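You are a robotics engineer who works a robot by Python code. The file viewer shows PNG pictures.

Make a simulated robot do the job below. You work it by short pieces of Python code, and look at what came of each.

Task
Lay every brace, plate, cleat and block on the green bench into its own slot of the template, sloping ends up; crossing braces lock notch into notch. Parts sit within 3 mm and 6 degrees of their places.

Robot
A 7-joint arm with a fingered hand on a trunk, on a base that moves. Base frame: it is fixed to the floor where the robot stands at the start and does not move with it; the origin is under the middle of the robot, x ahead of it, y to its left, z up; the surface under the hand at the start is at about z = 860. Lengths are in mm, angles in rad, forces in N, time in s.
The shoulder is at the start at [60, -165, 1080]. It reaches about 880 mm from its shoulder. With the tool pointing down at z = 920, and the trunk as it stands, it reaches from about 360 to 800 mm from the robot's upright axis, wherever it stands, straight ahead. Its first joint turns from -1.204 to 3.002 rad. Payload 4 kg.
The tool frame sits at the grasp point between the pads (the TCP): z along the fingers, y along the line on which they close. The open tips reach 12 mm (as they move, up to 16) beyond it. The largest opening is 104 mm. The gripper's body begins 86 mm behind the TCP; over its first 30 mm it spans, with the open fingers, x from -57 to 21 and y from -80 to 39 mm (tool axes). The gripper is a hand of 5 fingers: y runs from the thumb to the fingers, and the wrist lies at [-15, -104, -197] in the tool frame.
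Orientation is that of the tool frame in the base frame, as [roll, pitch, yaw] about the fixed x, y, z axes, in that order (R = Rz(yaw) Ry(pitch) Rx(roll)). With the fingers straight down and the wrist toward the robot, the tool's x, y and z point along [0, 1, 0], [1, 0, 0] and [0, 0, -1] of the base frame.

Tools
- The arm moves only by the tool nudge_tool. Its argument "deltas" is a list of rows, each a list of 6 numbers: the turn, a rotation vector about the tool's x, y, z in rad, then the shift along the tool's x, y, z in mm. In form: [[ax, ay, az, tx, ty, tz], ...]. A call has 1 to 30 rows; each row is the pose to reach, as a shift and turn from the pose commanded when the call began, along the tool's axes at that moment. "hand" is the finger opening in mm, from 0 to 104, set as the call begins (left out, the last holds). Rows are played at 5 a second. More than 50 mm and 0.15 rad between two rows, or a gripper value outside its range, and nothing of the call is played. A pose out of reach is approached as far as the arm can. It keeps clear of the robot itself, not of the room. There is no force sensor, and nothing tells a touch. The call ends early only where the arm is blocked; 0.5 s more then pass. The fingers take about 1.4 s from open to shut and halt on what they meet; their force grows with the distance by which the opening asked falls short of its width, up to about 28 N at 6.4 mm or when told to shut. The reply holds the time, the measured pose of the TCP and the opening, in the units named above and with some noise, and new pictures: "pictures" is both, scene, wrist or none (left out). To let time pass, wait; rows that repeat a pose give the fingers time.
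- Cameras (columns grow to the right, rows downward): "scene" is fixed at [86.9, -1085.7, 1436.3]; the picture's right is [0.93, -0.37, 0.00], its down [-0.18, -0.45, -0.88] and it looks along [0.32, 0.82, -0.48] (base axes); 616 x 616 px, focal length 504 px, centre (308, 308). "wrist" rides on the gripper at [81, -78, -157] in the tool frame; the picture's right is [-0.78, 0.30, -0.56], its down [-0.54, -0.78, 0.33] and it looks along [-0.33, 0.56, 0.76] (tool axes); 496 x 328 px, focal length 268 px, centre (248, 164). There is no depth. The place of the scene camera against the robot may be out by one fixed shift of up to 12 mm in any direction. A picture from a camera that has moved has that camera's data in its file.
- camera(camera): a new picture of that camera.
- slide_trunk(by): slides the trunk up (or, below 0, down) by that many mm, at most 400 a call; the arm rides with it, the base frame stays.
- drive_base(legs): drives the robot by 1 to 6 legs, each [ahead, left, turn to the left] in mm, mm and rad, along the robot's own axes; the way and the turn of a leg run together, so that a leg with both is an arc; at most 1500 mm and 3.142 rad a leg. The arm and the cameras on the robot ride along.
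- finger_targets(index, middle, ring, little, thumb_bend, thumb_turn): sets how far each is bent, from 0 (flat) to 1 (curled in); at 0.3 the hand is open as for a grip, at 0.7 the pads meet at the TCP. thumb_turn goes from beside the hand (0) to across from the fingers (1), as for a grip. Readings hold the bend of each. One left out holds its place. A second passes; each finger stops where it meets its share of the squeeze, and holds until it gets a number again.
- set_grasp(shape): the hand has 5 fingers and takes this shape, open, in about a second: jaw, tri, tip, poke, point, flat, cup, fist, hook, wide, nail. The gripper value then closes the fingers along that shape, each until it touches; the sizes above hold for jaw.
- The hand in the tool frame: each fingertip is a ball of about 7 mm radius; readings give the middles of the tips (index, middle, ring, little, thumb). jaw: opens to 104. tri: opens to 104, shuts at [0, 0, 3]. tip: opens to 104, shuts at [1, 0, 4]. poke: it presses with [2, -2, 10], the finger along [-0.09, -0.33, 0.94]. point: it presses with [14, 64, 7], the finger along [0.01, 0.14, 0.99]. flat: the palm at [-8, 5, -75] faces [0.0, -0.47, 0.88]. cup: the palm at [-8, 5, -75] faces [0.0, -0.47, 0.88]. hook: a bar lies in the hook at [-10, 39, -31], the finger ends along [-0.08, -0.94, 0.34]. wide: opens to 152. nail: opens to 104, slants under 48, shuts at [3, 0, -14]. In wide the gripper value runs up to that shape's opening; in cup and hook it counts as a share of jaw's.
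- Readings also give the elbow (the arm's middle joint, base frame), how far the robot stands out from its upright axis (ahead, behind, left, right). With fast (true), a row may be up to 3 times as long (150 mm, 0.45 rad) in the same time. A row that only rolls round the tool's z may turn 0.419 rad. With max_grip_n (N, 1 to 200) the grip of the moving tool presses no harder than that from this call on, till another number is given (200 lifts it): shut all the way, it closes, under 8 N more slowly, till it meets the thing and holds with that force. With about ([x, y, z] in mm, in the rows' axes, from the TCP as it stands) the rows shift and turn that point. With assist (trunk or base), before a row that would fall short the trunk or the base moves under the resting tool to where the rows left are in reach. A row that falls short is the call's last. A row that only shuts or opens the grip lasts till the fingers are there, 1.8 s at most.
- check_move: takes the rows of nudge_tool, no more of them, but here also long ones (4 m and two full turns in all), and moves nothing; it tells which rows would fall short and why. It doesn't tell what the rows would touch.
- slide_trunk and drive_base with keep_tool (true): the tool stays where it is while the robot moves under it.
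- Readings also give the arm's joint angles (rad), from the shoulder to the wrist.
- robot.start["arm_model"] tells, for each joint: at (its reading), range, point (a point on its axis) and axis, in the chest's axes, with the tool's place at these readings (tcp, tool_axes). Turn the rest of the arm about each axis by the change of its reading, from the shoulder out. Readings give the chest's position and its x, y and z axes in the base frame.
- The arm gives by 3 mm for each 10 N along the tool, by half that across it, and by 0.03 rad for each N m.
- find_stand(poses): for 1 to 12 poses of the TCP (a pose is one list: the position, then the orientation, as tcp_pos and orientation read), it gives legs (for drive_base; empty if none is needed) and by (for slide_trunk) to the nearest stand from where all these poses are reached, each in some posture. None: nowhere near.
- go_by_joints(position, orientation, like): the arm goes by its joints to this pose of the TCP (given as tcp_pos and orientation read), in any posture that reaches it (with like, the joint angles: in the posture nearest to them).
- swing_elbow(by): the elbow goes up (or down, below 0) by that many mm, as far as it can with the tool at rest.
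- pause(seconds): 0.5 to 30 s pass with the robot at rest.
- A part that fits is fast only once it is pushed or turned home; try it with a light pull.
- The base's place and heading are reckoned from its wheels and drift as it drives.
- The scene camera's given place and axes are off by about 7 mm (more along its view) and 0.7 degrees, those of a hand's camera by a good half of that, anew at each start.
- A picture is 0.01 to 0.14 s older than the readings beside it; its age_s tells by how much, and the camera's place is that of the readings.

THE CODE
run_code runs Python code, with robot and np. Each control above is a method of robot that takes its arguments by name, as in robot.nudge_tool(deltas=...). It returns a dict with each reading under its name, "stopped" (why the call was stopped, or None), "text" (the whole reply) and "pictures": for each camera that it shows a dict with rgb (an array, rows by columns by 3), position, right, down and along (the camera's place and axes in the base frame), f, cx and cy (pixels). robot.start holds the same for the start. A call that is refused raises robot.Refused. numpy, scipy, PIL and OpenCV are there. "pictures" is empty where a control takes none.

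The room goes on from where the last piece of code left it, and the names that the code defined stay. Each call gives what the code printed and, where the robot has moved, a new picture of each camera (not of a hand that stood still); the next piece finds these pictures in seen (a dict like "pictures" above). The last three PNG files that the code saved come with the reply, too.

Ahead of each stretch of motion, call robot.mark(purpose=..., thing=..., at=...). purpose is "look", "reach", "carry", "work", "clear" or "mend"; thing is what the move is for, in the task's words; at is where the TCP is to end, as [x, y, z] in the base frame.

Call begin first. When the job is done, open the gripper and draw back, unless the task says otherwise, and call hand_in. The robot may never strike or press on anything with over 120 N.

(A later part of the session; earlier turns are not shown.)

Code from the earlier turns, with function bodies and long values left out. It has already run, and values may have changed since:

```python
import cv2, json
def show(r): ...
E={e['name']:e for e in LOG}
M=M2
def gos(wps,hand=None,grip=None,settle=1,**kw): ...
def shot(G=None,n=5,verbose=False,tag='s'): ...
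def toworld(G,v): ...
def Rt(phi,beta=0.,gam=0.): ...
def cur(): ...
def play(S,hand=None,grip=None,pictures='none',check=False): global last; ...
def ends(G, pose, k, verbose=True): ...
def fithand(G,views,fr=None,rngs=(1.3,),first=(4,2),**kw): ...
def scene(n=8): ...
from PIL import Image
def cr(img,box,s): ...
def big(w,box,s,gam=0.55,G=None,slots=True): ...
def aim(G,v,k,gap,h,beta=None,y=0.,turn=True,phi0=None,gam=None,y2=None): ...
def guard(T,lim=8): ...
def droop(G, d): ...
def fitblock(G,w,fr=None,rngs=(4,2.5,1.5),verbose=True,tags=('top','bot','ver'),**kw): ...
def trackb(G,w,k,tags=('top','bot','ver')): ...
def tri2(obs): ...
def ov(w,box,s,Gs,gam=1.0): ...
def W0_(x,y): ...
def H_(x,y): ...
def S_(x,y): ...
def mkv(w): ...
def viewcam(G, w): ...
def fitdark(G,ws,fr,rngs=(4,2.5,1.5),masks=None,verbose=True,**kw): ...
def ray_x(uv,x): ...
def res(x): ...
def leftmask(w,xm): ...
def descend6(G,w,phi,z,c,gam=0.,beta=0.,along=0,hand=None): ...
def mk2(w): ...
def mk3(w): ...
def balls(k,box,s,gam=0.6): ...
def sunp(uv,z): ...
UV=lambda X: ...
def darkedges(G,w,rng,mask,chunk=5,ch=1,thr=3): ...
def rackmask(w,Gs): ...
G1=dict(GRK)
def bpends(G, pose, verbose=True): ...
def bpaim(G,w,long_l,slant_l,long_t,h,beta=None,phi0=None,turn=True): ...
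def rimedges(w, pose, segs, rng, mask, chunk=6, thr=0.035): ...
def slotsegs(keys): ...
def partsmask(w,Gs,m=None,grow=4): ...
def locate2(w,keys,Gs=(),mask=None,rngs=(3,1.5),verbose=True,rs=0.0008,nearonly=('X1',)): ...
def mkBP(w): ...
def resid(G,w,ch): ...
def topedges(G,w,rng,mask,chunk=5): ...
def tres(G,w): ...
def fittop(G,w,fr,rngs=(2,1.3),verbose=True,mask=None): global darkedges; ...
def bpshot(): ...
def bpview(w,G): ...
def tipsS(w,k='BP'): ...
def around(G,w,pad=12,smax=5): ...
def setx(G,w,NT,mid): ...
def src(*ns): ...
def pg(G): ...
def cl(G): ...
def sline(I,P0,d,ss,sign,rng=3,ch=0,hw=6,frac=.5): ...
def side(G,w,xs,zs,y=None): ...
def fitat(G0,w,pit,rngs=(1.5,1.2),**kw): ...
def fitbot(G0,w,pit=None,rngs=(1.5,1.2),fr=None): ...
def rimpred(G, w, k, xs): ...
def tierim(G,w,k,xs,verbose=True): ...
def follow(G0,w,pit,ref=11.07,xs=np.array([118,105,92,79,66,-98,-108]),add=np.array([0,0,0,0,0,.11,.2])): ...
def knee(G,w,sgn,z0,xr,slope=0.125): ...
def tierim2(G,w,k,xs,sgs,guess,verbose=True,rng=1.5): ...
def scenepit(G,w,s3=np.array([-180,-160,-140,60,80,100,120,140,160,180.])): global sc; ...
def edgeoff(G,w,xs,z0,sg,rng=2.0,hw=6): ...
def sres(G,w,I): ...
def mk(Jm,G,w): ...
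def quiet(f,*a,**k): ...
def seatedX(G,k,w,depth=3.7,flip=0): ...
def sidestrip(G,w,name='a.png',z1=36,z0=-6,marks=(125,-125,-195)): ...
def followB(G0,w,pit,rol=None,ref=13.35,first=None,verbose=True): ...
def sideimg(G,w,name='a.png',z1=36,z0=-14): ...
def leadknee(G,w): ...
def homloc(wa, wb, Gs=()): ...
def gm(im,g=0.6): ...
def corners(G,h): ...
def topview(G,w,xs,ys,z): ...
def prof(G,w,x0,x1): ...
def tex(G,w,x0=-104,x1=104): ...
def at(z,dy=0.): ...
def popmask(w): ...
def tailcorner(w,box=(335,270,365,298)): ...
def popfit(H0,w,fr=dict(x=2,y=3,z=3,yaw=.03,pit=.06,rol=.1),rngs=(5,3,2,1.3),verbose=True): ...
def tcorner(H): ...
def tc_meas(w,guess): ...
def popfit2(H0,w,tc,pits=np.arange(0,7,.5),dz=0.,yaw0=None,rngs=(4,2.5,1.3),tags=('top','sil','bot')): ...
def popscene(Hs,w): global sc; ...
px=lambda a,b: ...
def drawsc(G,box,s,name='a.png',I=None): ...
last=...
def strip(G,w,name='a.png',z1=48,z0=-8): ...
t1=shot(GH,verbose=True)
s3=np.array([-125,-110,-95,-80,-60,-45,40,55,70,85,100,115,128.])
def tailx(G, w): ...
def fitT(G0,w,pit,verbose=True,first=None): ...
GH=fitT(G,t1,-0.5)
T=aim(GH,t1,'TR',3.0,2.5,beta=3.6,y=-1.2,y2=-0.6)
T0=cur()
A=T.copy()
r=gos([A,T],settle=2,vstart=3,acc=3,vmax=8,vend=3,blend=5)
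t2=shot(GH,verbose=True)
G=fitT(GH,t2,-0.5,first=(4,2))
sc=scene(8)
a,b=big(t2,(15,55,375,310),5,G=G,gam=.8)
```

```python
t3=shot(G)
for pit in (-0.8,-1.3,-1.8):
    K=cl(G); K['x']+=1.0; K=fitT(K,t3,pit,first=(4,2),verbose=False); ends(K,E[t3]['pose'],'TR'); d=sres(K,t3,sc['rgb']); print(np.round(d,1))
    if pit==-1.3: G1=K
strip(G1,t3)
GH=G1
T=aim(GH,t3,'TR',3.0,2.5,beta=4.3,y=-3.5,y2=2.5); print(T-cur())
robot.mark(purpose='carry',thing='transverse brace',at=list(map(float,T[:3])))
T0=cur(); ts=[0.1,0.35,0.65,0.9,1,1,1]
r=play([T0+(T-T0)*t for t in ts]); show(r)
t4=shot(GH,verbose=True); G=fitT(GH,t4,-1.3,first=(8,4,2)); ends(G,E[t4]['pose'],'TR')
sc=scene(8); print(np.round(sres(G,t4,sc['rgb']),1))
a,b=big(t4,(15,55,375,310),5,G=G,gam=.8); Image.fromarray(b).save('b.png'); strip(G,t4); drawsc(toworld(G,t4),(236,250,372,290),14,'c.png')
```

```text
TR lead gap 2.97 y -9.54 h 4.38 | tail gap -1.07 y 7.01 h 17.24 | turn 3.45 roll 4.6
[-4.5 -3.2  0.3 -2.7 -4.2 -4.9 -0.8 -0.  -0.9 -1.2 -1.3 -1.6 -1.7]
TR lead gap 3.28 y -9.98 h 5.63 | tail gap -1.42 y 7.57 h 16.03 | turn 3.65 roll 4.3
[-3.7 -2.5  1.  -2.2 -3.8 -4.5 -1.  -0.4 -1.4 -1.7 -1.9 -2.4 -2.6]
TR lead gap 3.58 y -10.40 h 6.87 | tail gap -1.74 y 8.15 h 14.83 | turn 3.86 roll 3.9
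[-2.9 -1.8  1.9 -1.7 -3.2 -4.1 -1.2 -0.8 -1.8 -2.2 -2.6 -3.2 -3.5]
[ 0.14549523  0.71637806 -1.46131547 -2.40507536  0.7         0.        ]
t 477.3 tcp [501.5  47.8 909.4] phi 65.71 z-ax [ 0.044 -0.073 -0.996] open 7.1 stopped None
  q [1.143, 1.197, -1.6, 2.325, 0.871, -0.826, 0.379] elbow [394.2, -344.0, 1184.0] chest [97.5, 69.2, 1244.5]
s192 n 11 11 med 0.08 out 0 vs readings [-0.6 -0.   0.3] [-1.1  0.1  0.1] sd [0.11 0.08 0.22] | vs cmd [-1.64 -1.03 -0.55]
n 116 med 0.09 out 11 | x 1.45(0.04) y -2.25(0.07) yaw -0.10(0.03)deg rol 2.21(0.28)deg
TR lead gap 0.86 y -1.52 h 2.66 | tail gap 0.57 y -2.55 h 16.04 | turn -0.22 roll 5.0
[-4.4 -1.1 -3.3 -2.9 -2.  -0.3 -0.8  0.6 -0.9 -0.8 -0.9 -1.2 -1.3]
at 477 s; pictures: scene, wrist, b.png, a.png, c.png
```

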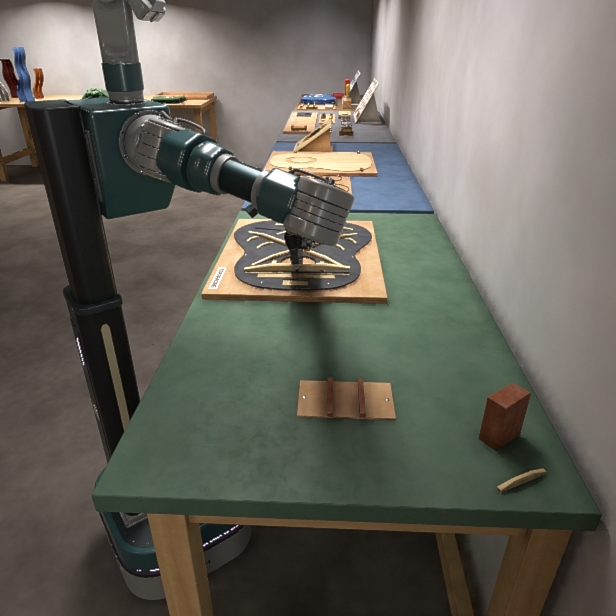

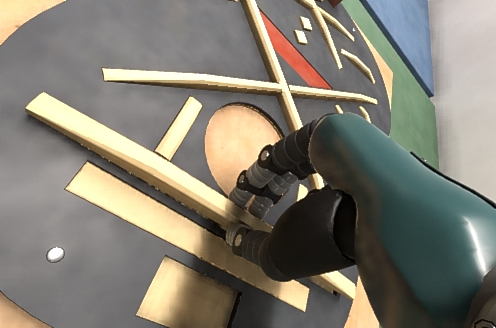

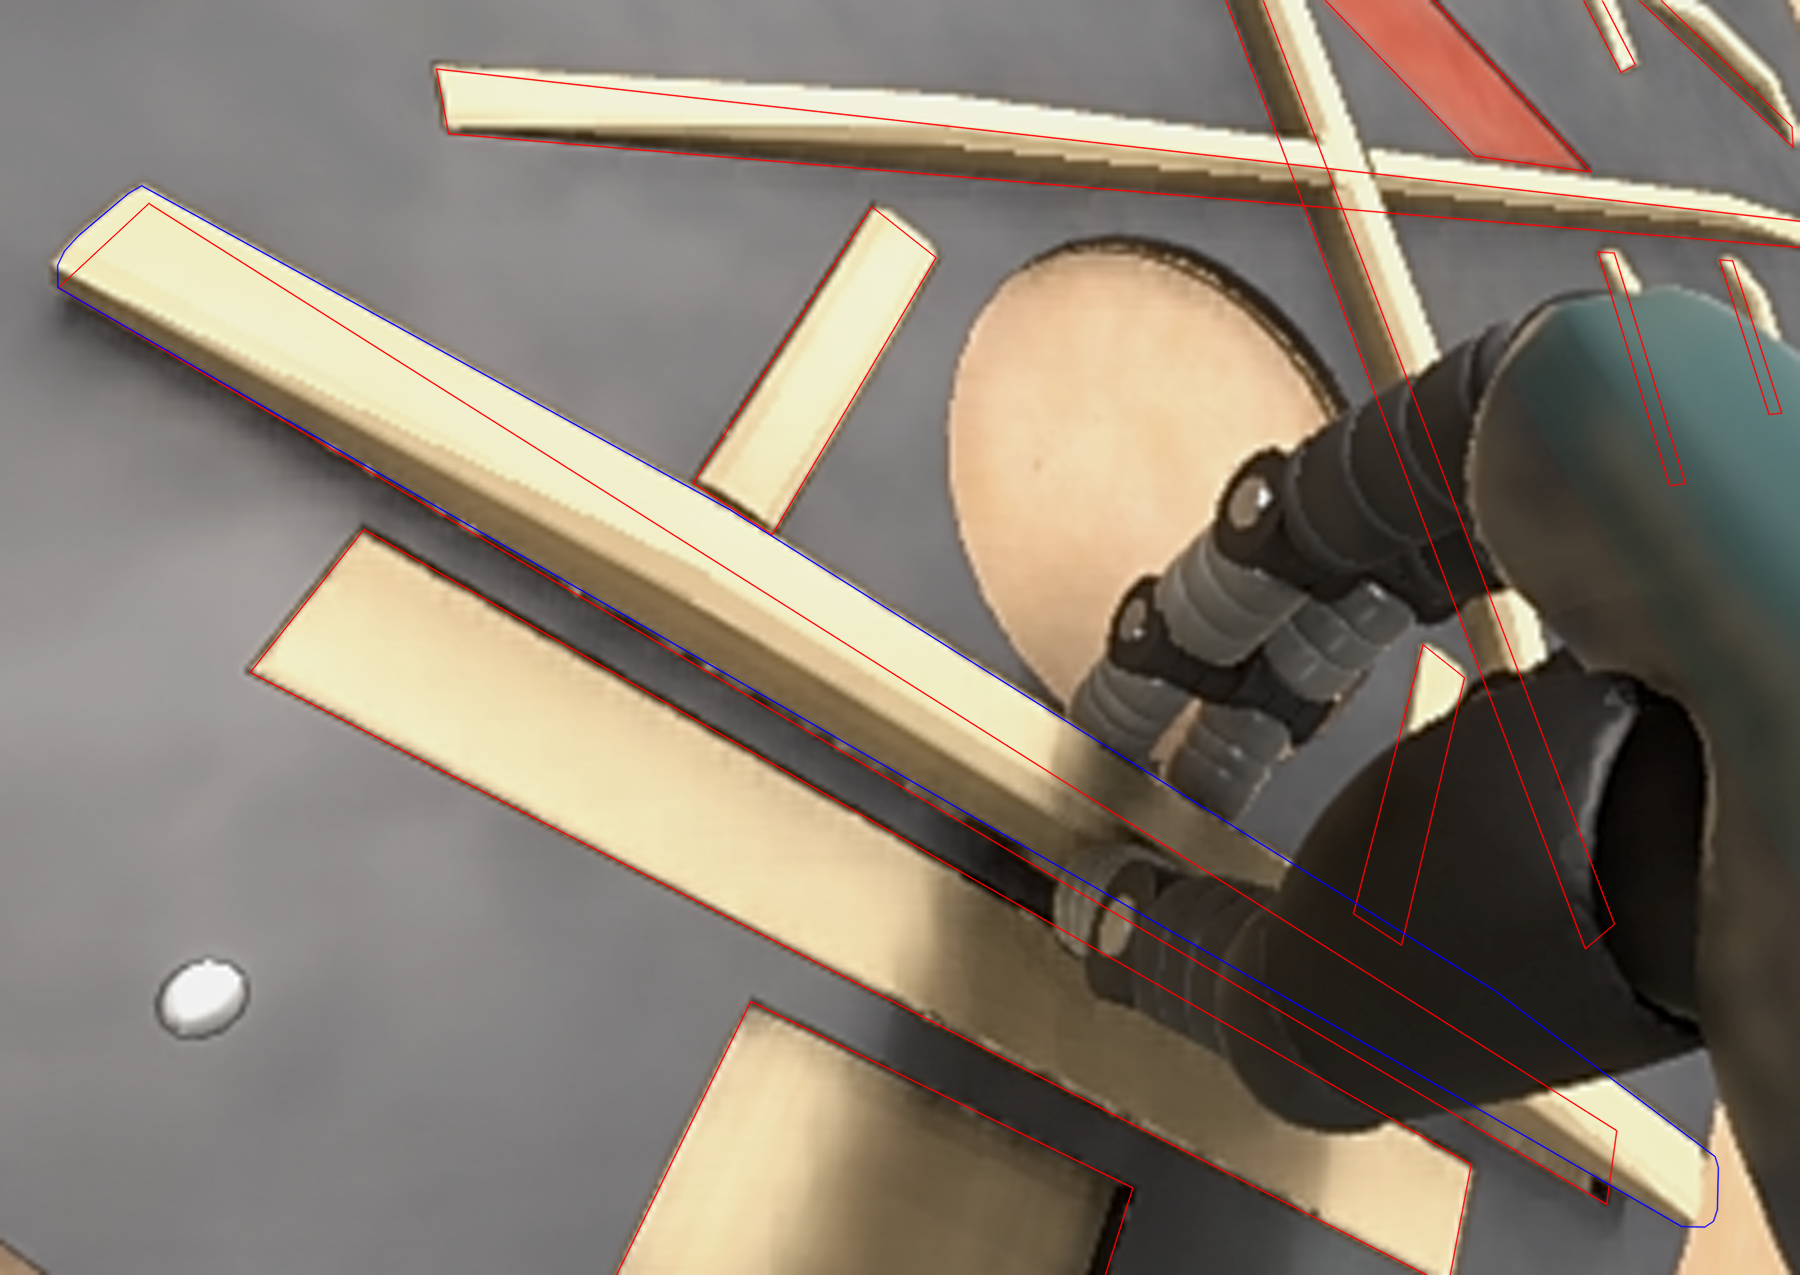

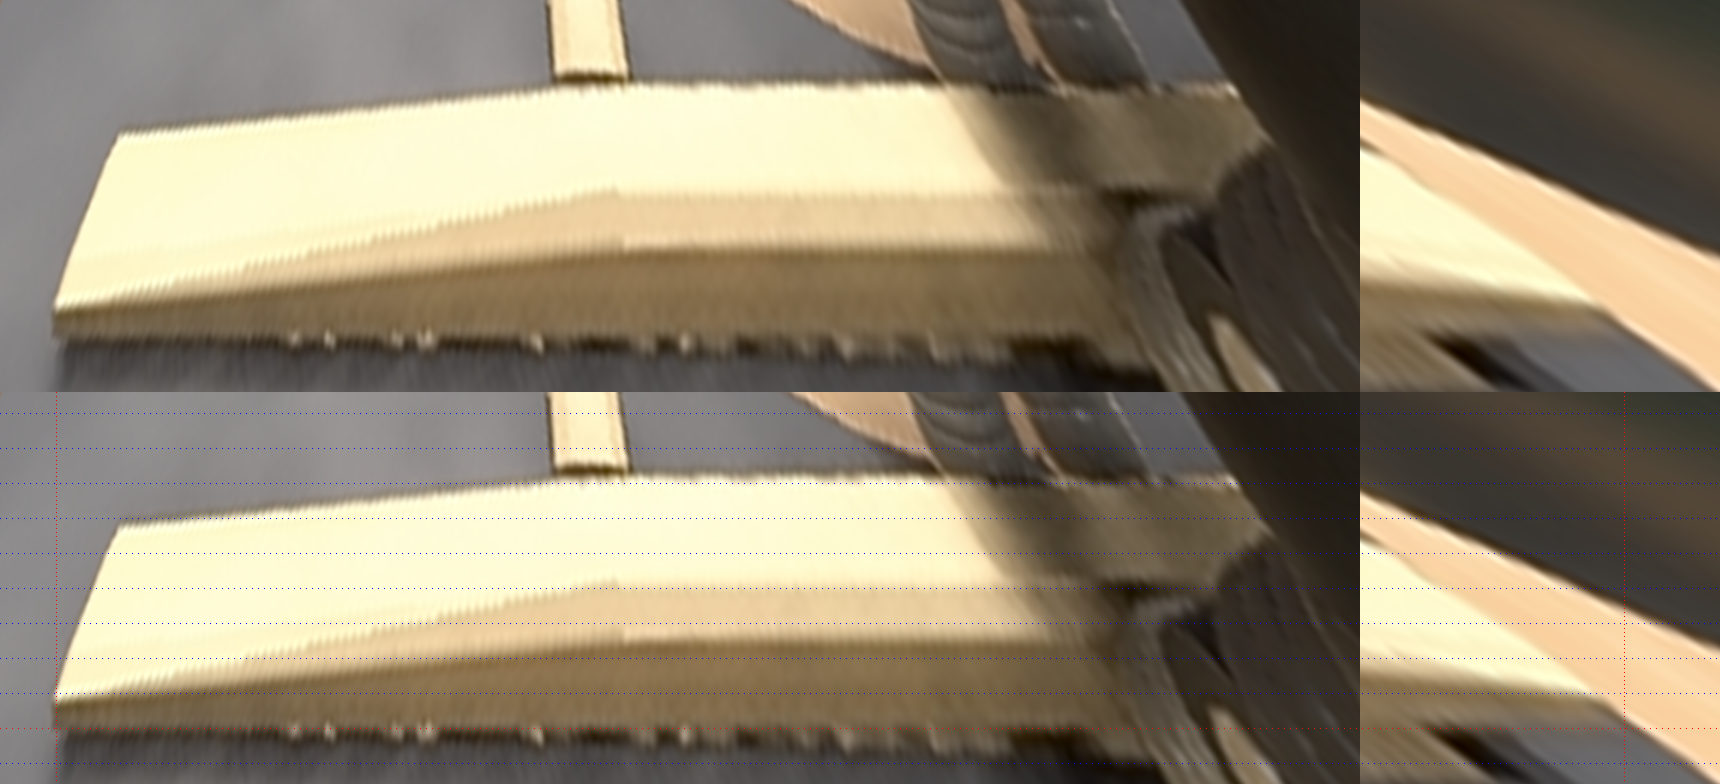

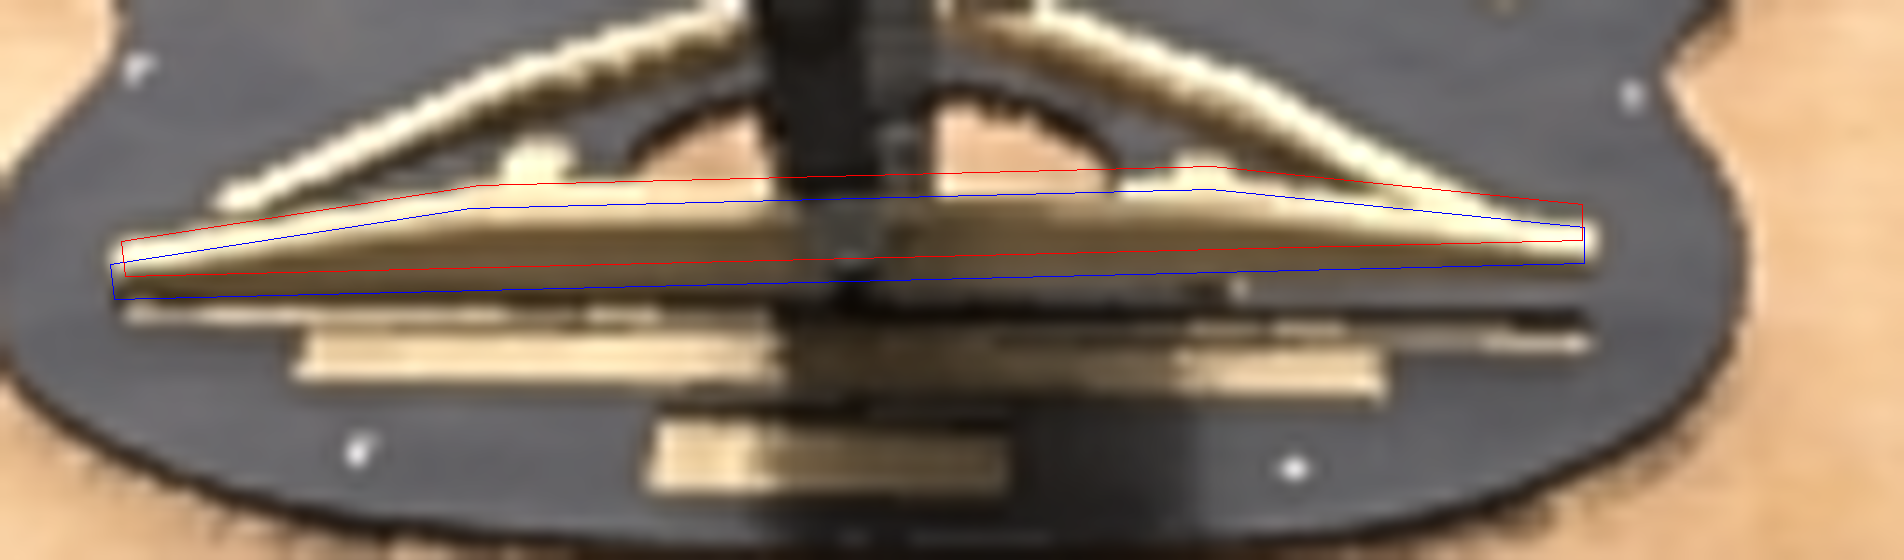

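```python
GH=G; o=ends(GH,E[t4]['pose'],'TR'); T0=cur()
def rel(da,db,dz,dphi=0,dbeta=0,dgam=0): 
    T=T0.copy(); T[:3]+=o['a']*da+o['b']*db+[0,0,dz]; T[3]+=dphi; T[4]+=dbeta; T[5]+=dgam; return T
S=[rel(-1.2,0,-0.8),rel(-2,0,-2.2),rel(-2.2,.1,-3.4),rel(-2.2,.8,-4.3),rel(-2.2,1.6,-4.9),rel(-2.2,2.3,-5.4),rel(-2.2,2.8,-5.7)]; S+=[S[-1]]*2
robot.mark(purpose='carry',thing='transverse brace',at=list(map(float,S[-1][:3])))
r=play(S); show(r)
t5=shot(GH,verbose=True); G=fitT(GH,t5,-1.3,first=(6,3,2)); ends(G,E[t5]['pose'],'TR')
sc=scene(8); print(np.round(sres(G,t5,sc['rgb']),1))
a,b=big(t5,(15,70,195,200),10,G=G,gam=.8); Image.fromarray(a).save('b.png'); sideimg(G,t5); drawsc(toworld(G,t5),(236,250,372,290),14,'c.png')
```

```text
TR lead gap 0.86 y -1.52 h 2.66 | tail gap 0.57 y -2.55 h 16.04 | turn -0.22 roll 5.0
t 479.2 tcp [504.3  49.7 905.3] phi 65.71 z-ax [ 0.044 -0.072 -0.996] open 9.6 stopped None
  q [1.173, 1.183, -1.641, 2.306, 0.866, -0.81, 0.389] elbow [395.8, -338.2, 1183.9] chest [97.8, 68.1, 1242.9]
s193 n 10 11 med 0.07 out 0 vs readings [ 0.4  0.2 -0.8] [-1.8  0.7 -0.2] sd [0.14 0.08 0.29] | vs cmd [-1.14 -0.08  0.59]
n 120 med 0.07 out 5 | x 2.56(0.05) y -2.24(0.07) yaw -2.02(0.03)deg rol 2.73(0.32)deg
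TR lead gap 2.12 y 6.94 h -2.16 | tail gap -0.49 y -3.24 h 11.59 | turn -2.12 roll 5.5
[-5.4  4.4 -3.9 -3.2 -1.2 -0.4 -0.3  0.1  0.4 -0.1 -0.2 -0.2 -0.2]
at 479 s; pictures: scene, wrist, b.png, a.png, c.png
```

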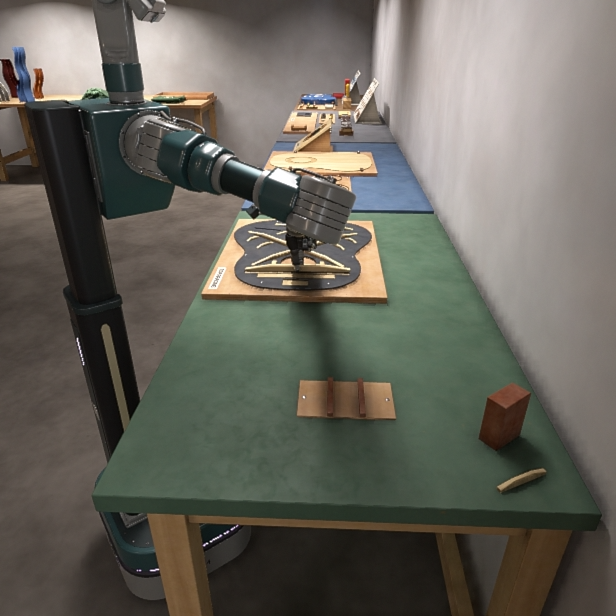

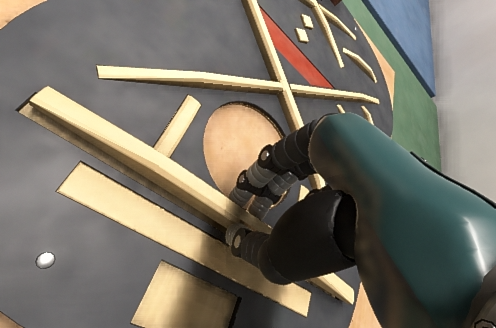

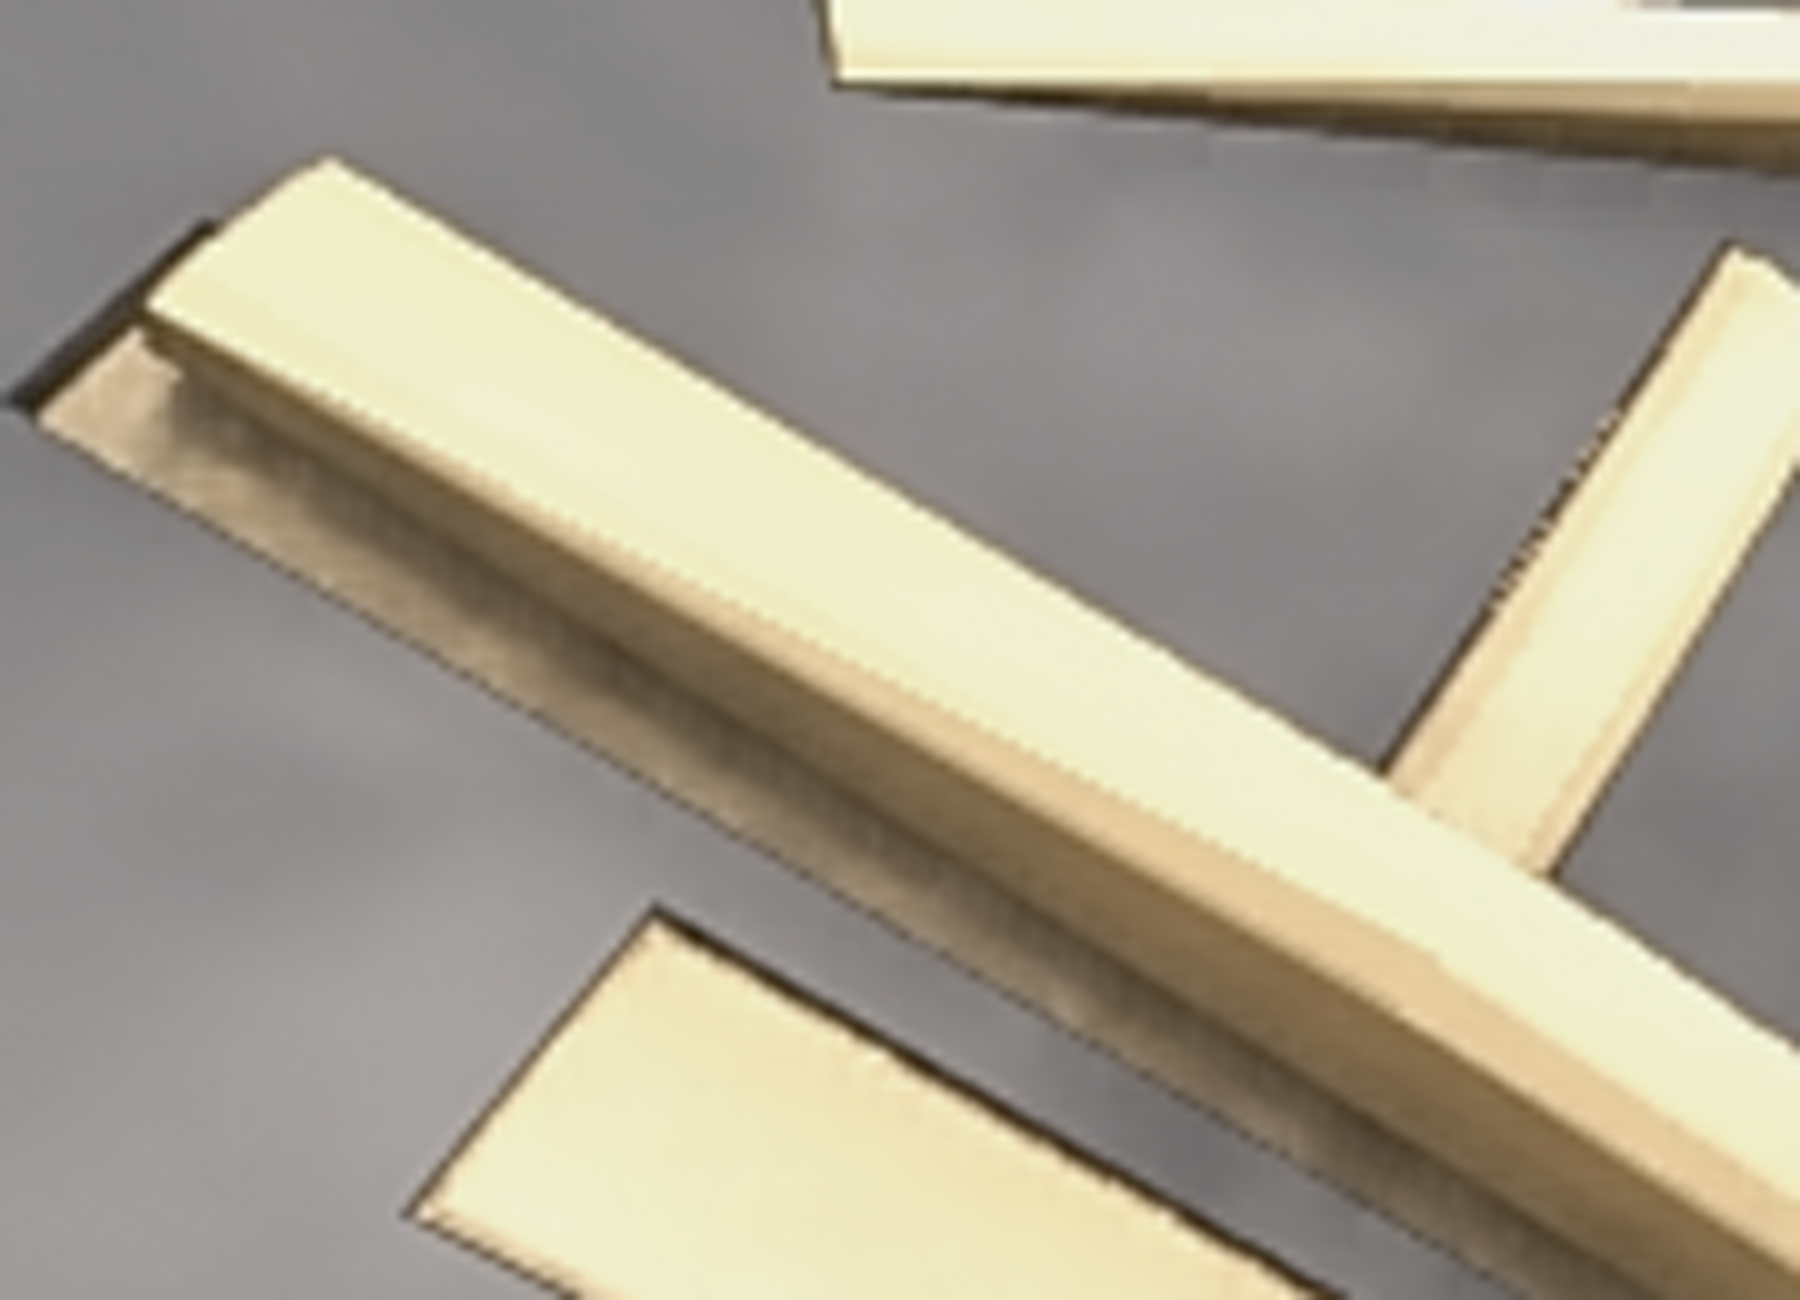

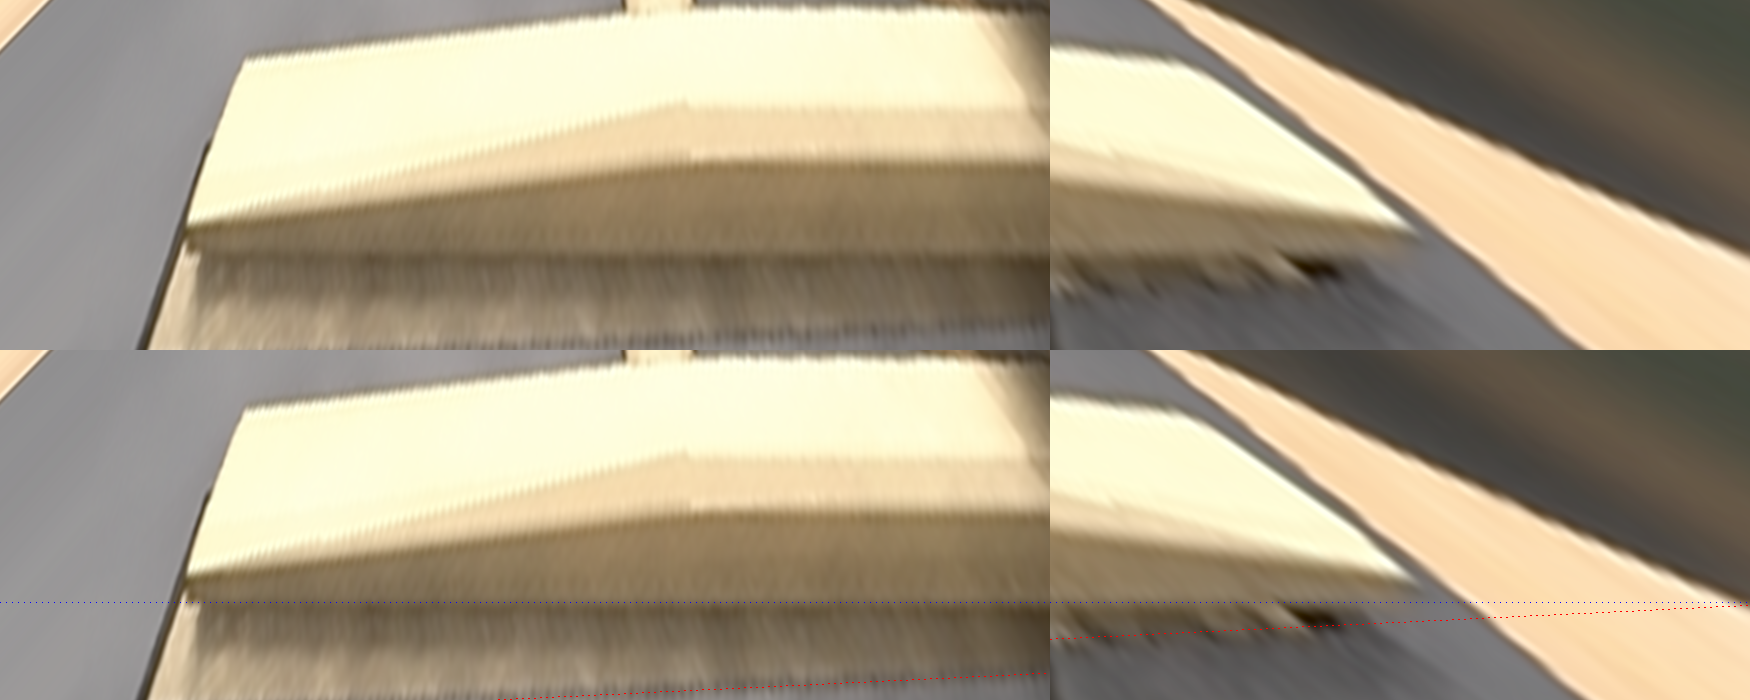

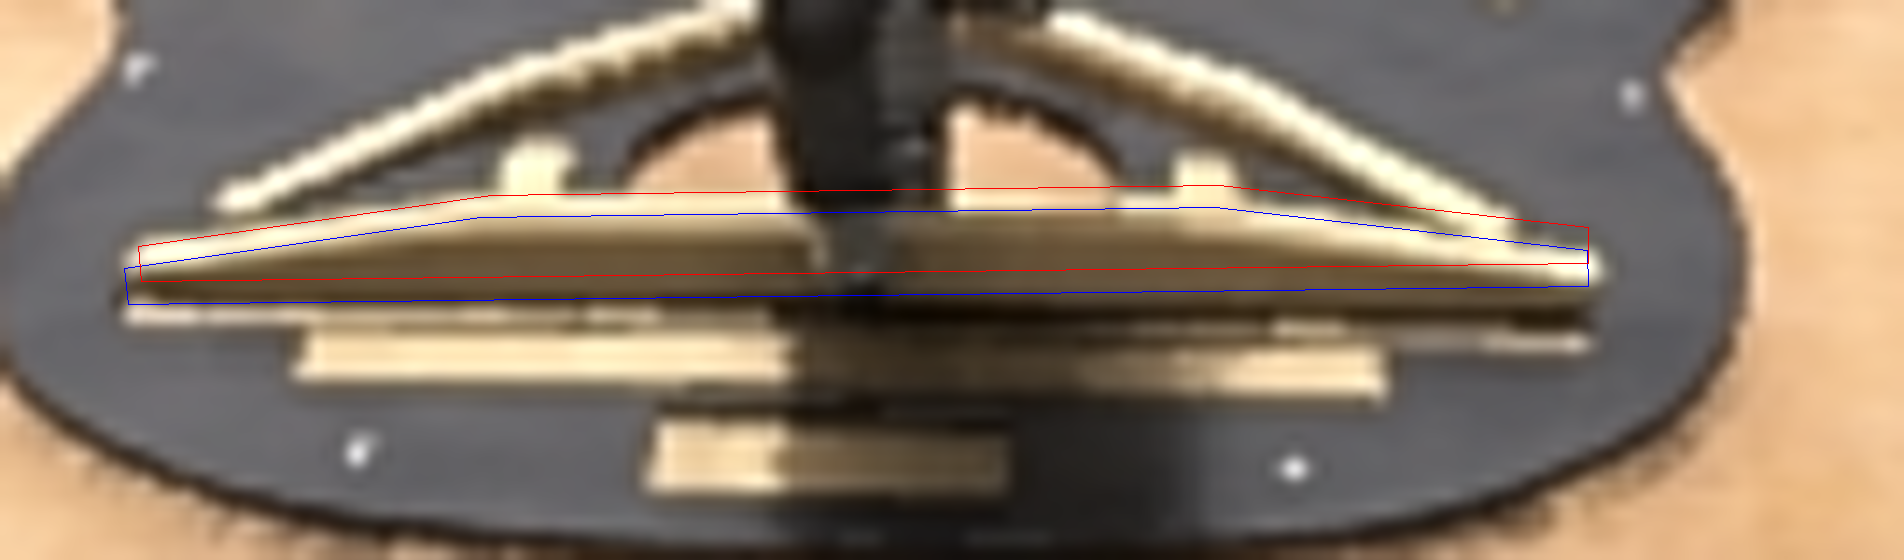

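```python
for pit in (-2.2,-2.5):
    K=fitT(G,t5,pit,first=(3,2)); o=ends(K,E[t5]['pose'],'TR')
GH=fitT(G,t5,-2.4,first=(3,2),verbose=False); o=ends(GH,E[t5]['pose'],'TR'); T0=cur()
hc=(o['h']+o['h2'])/2
T1=aim(GH,t5,'TR',3.2,-0.8,beta=4.9,y=o['y']-1.0,y2=o['y2']+0.5,gam=-6)
T2=aim(GH,t5,'TR',3.2,-3.3,beta=6.0,y=-2.0,y2=0.8,gam=-6)
print(T0,T1,T2,sep='\n')
S=[T0+(T1-T0)*t for t in(.15,.45,.8,1)]+[T1+(T2-T1)*t for t in(.18,.36,.54,.72,.88,1,1,1)]
play(S,check=True)
for s in S: 
    pose=(s[:3]+E[t5]['pose'][0]-E[t5]['cmd'][0],E[t5]['pose'][1]@E[t5]['cmd'][1].T@Rt(*s[3:])); ends(GH,pose,'TR')
print([np.round((pose[0]+pose[1]@np.array(last['fingertips'][i]))[2]-M['zt']-8,1) for i in(0,1,4)])
```

```text
n 119 med 0.11 out 4 | x 1.91(0.05) y -2.24(0.07) yaw -1.56(0.03)deg rol 2.57(0.33)deg
TR lead gap 2.64 y 5.95 h 0.10 | tail gap -1.26 y -2.25 h 9.43 | turn -1.71 roll 5.3
n 121 med 0.13 out 3 | x 1.71(0.05) y -2.23(0.07) yaw -1.41(0.03)deg rol 2.45(0.33)deg
TR lead gap 2.81 y 5.63 h 0.85 | tail gap -1.49 y -1.92 h 8.71 | turn -1.57 roll 5.2
TR lead gap 2.76 y 5.74 h 0.60 | tail gap -1.42 y -2.03 h 8.95 | turn -1.62 roll 5.2
[505.69869284  50.83012398 903.78454111  65.91765452   4.3          2.5       ]
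[505.01115145  48.63432035 903.61793106  65.86650096   4.9         -6.        ]
[503.76259101  46.78540378 903.74815356  67.74845657   6.          -6.        ]
every row is in reach
fingertips at the last pose, as now bent (base frame): [[499.0, 60.0, 900.0], [516.0, 53.0, 902.0], [516.0, 30.0, 971.0], [525.0, 23.0, 977.0], [497.0, 34.0, 900.0]]
TR lead gap 2.82 y 5.59 h 0.38 | tail gap -1.48 y -1.96 h 8.99 | turn -1.57 roll 3.9
TR lead gap 2.96 y 5.29 h -0.05 | tail gap -1.61 y -1.82 h 9.12 | turn -1.48 roll 1.4
TR lead gap 3.11 y 4.94 h -0.53 | tail gap -1.75 y -1.64 h 9.31 | turn -1.37 roll -1.6
TR lead gap 3.20 y 4.74 h -0.80 | tail gap -1.84 y -1.53 h 9.44 | turn -1.30 roll -3.3
TR lead gap 3.19 y 3.52 h -1.25 | tail gap -1.82 y -1.11 h 9.93 | turn -0.96 roll -3.3
TR lead gap 3.18 y 2.31 h -1.70 | tail gap -1.79 y -0.69 h 10.43 | turn -0.62 roll -3.3
TR lead gap 3.18 y 1.10 h -2.15 | tail gap -1.76 y -0.27 h 10.92 | turn -0.29 roll -3.3
TR lead gap 3.18 y -0.12 h -2.60 | tail gap -1.72 y 0.14 h 11.41 | turn 0.05 roll -3.4
TR lead gap 3.19 y -1.19 h -3.00 | tail gap -1.68 y 0.52 h 11.85 | turn 0.36 roll -3.4
TR lead gap 3.20 y -2.00 h -3.30 | tail gap -1.65 y 0.80 h 12.18 | turn 0.58 roll -3.4
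TR lead gap 3.20 y -2.00 h -3.30 | tail gap -1.65 y 0.80 h 12.18 | turn 0.58 roll -3.4
TR lead gap 3.20 y -2.00 h -3.30 | tail gap -1.65 y 0.80 h 12.18 | turn 0.58 roll -3.4
[np.float64(7.0), np.float64(7.8), np.float64(7.1)]
at 479 s; pictures: scene, wrist
```

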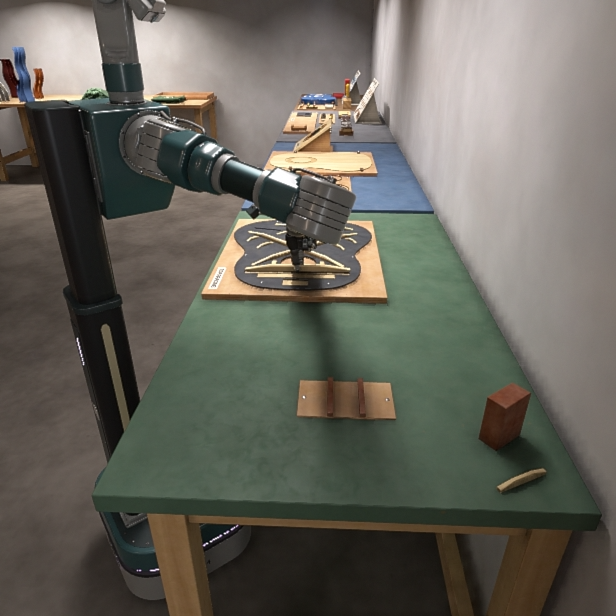

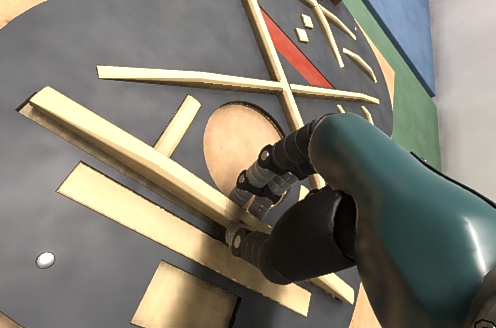

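```python
T2b=T2.copy(); T2b[2]-=1.0; T2b[:3]-=o['a']*0.7; T1b=T1.copy(); T1b[:3]-=o['a']*0.6
S=[T0+(T1b-T0)*t for t in(.15,.45,.8,1)]+[T1b+(T2b-T1b)*t+[0,0,dz,0,0,0] for t,dz in((.18,.4),(.36,.7),(.54,.6),(.72,.3),(.88,.1),(1,0),(1,0),(1,0))]
robot.mark(purpose='carry',thing='transverse brace',at=list(map(float,S[-1][:3])))
r=play(S); show(r)
t6=shot(GH,verbose=True); G=fitT(GH,t6,-3.0,first=(6,3,2)); ends(G,E[t6]['pose'],'TR')
sc=scene(8); print(np.round(sres(G,t6,sc['rgb']),1))
a,b=big(t6,(15,70,195,200),10,G=G,gam=.8); Image.fromarray(a).save('b.png'); sideimg(G,t6); drawsc(toworld(G,t6),(236,250,372,290),14,'c.png')
```

```text
t 481.7 tcp [503.3  45.8 901.9] phi 68.49 z-ax [ 0.137  0.057 -0.989] open 10.3 stopped None
  q [1.086, 1.285, -1.641, 2.328, 0.717, -0.586, 0.374] elbow [370.2, -356.7, 1188.1] chest [97.7, 68.0, 1242.9]
s194 n 15 6 med 0.05 out 0 vs readings [ 0.3  0.3 -0.4] [ 0.4 -0.9 -0.2] sd [0.06 0.08 0.15] | vs cmd [-0.75 -0.08 -0.62]
n 105 med 0.08 out 11 | x 3.40(0.06) y -1.71(0.09) yaw -2.37(0.03)deg rol 2.23(0.36)deg
TR lead gap 2.66 y 0.52 h -4.83 | tail gap -1.21 y -0.28 h 9.04 | turn -0.17 roll -4.1
[-1.9 -1.2 -0.8 -0.4  0.2  0.9  0.1  0.3  0.3 -0.6 -1.  -1.7 -2. ]
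at 482 s; pictures: scene, wrist, b.png, a.png, c.png
```

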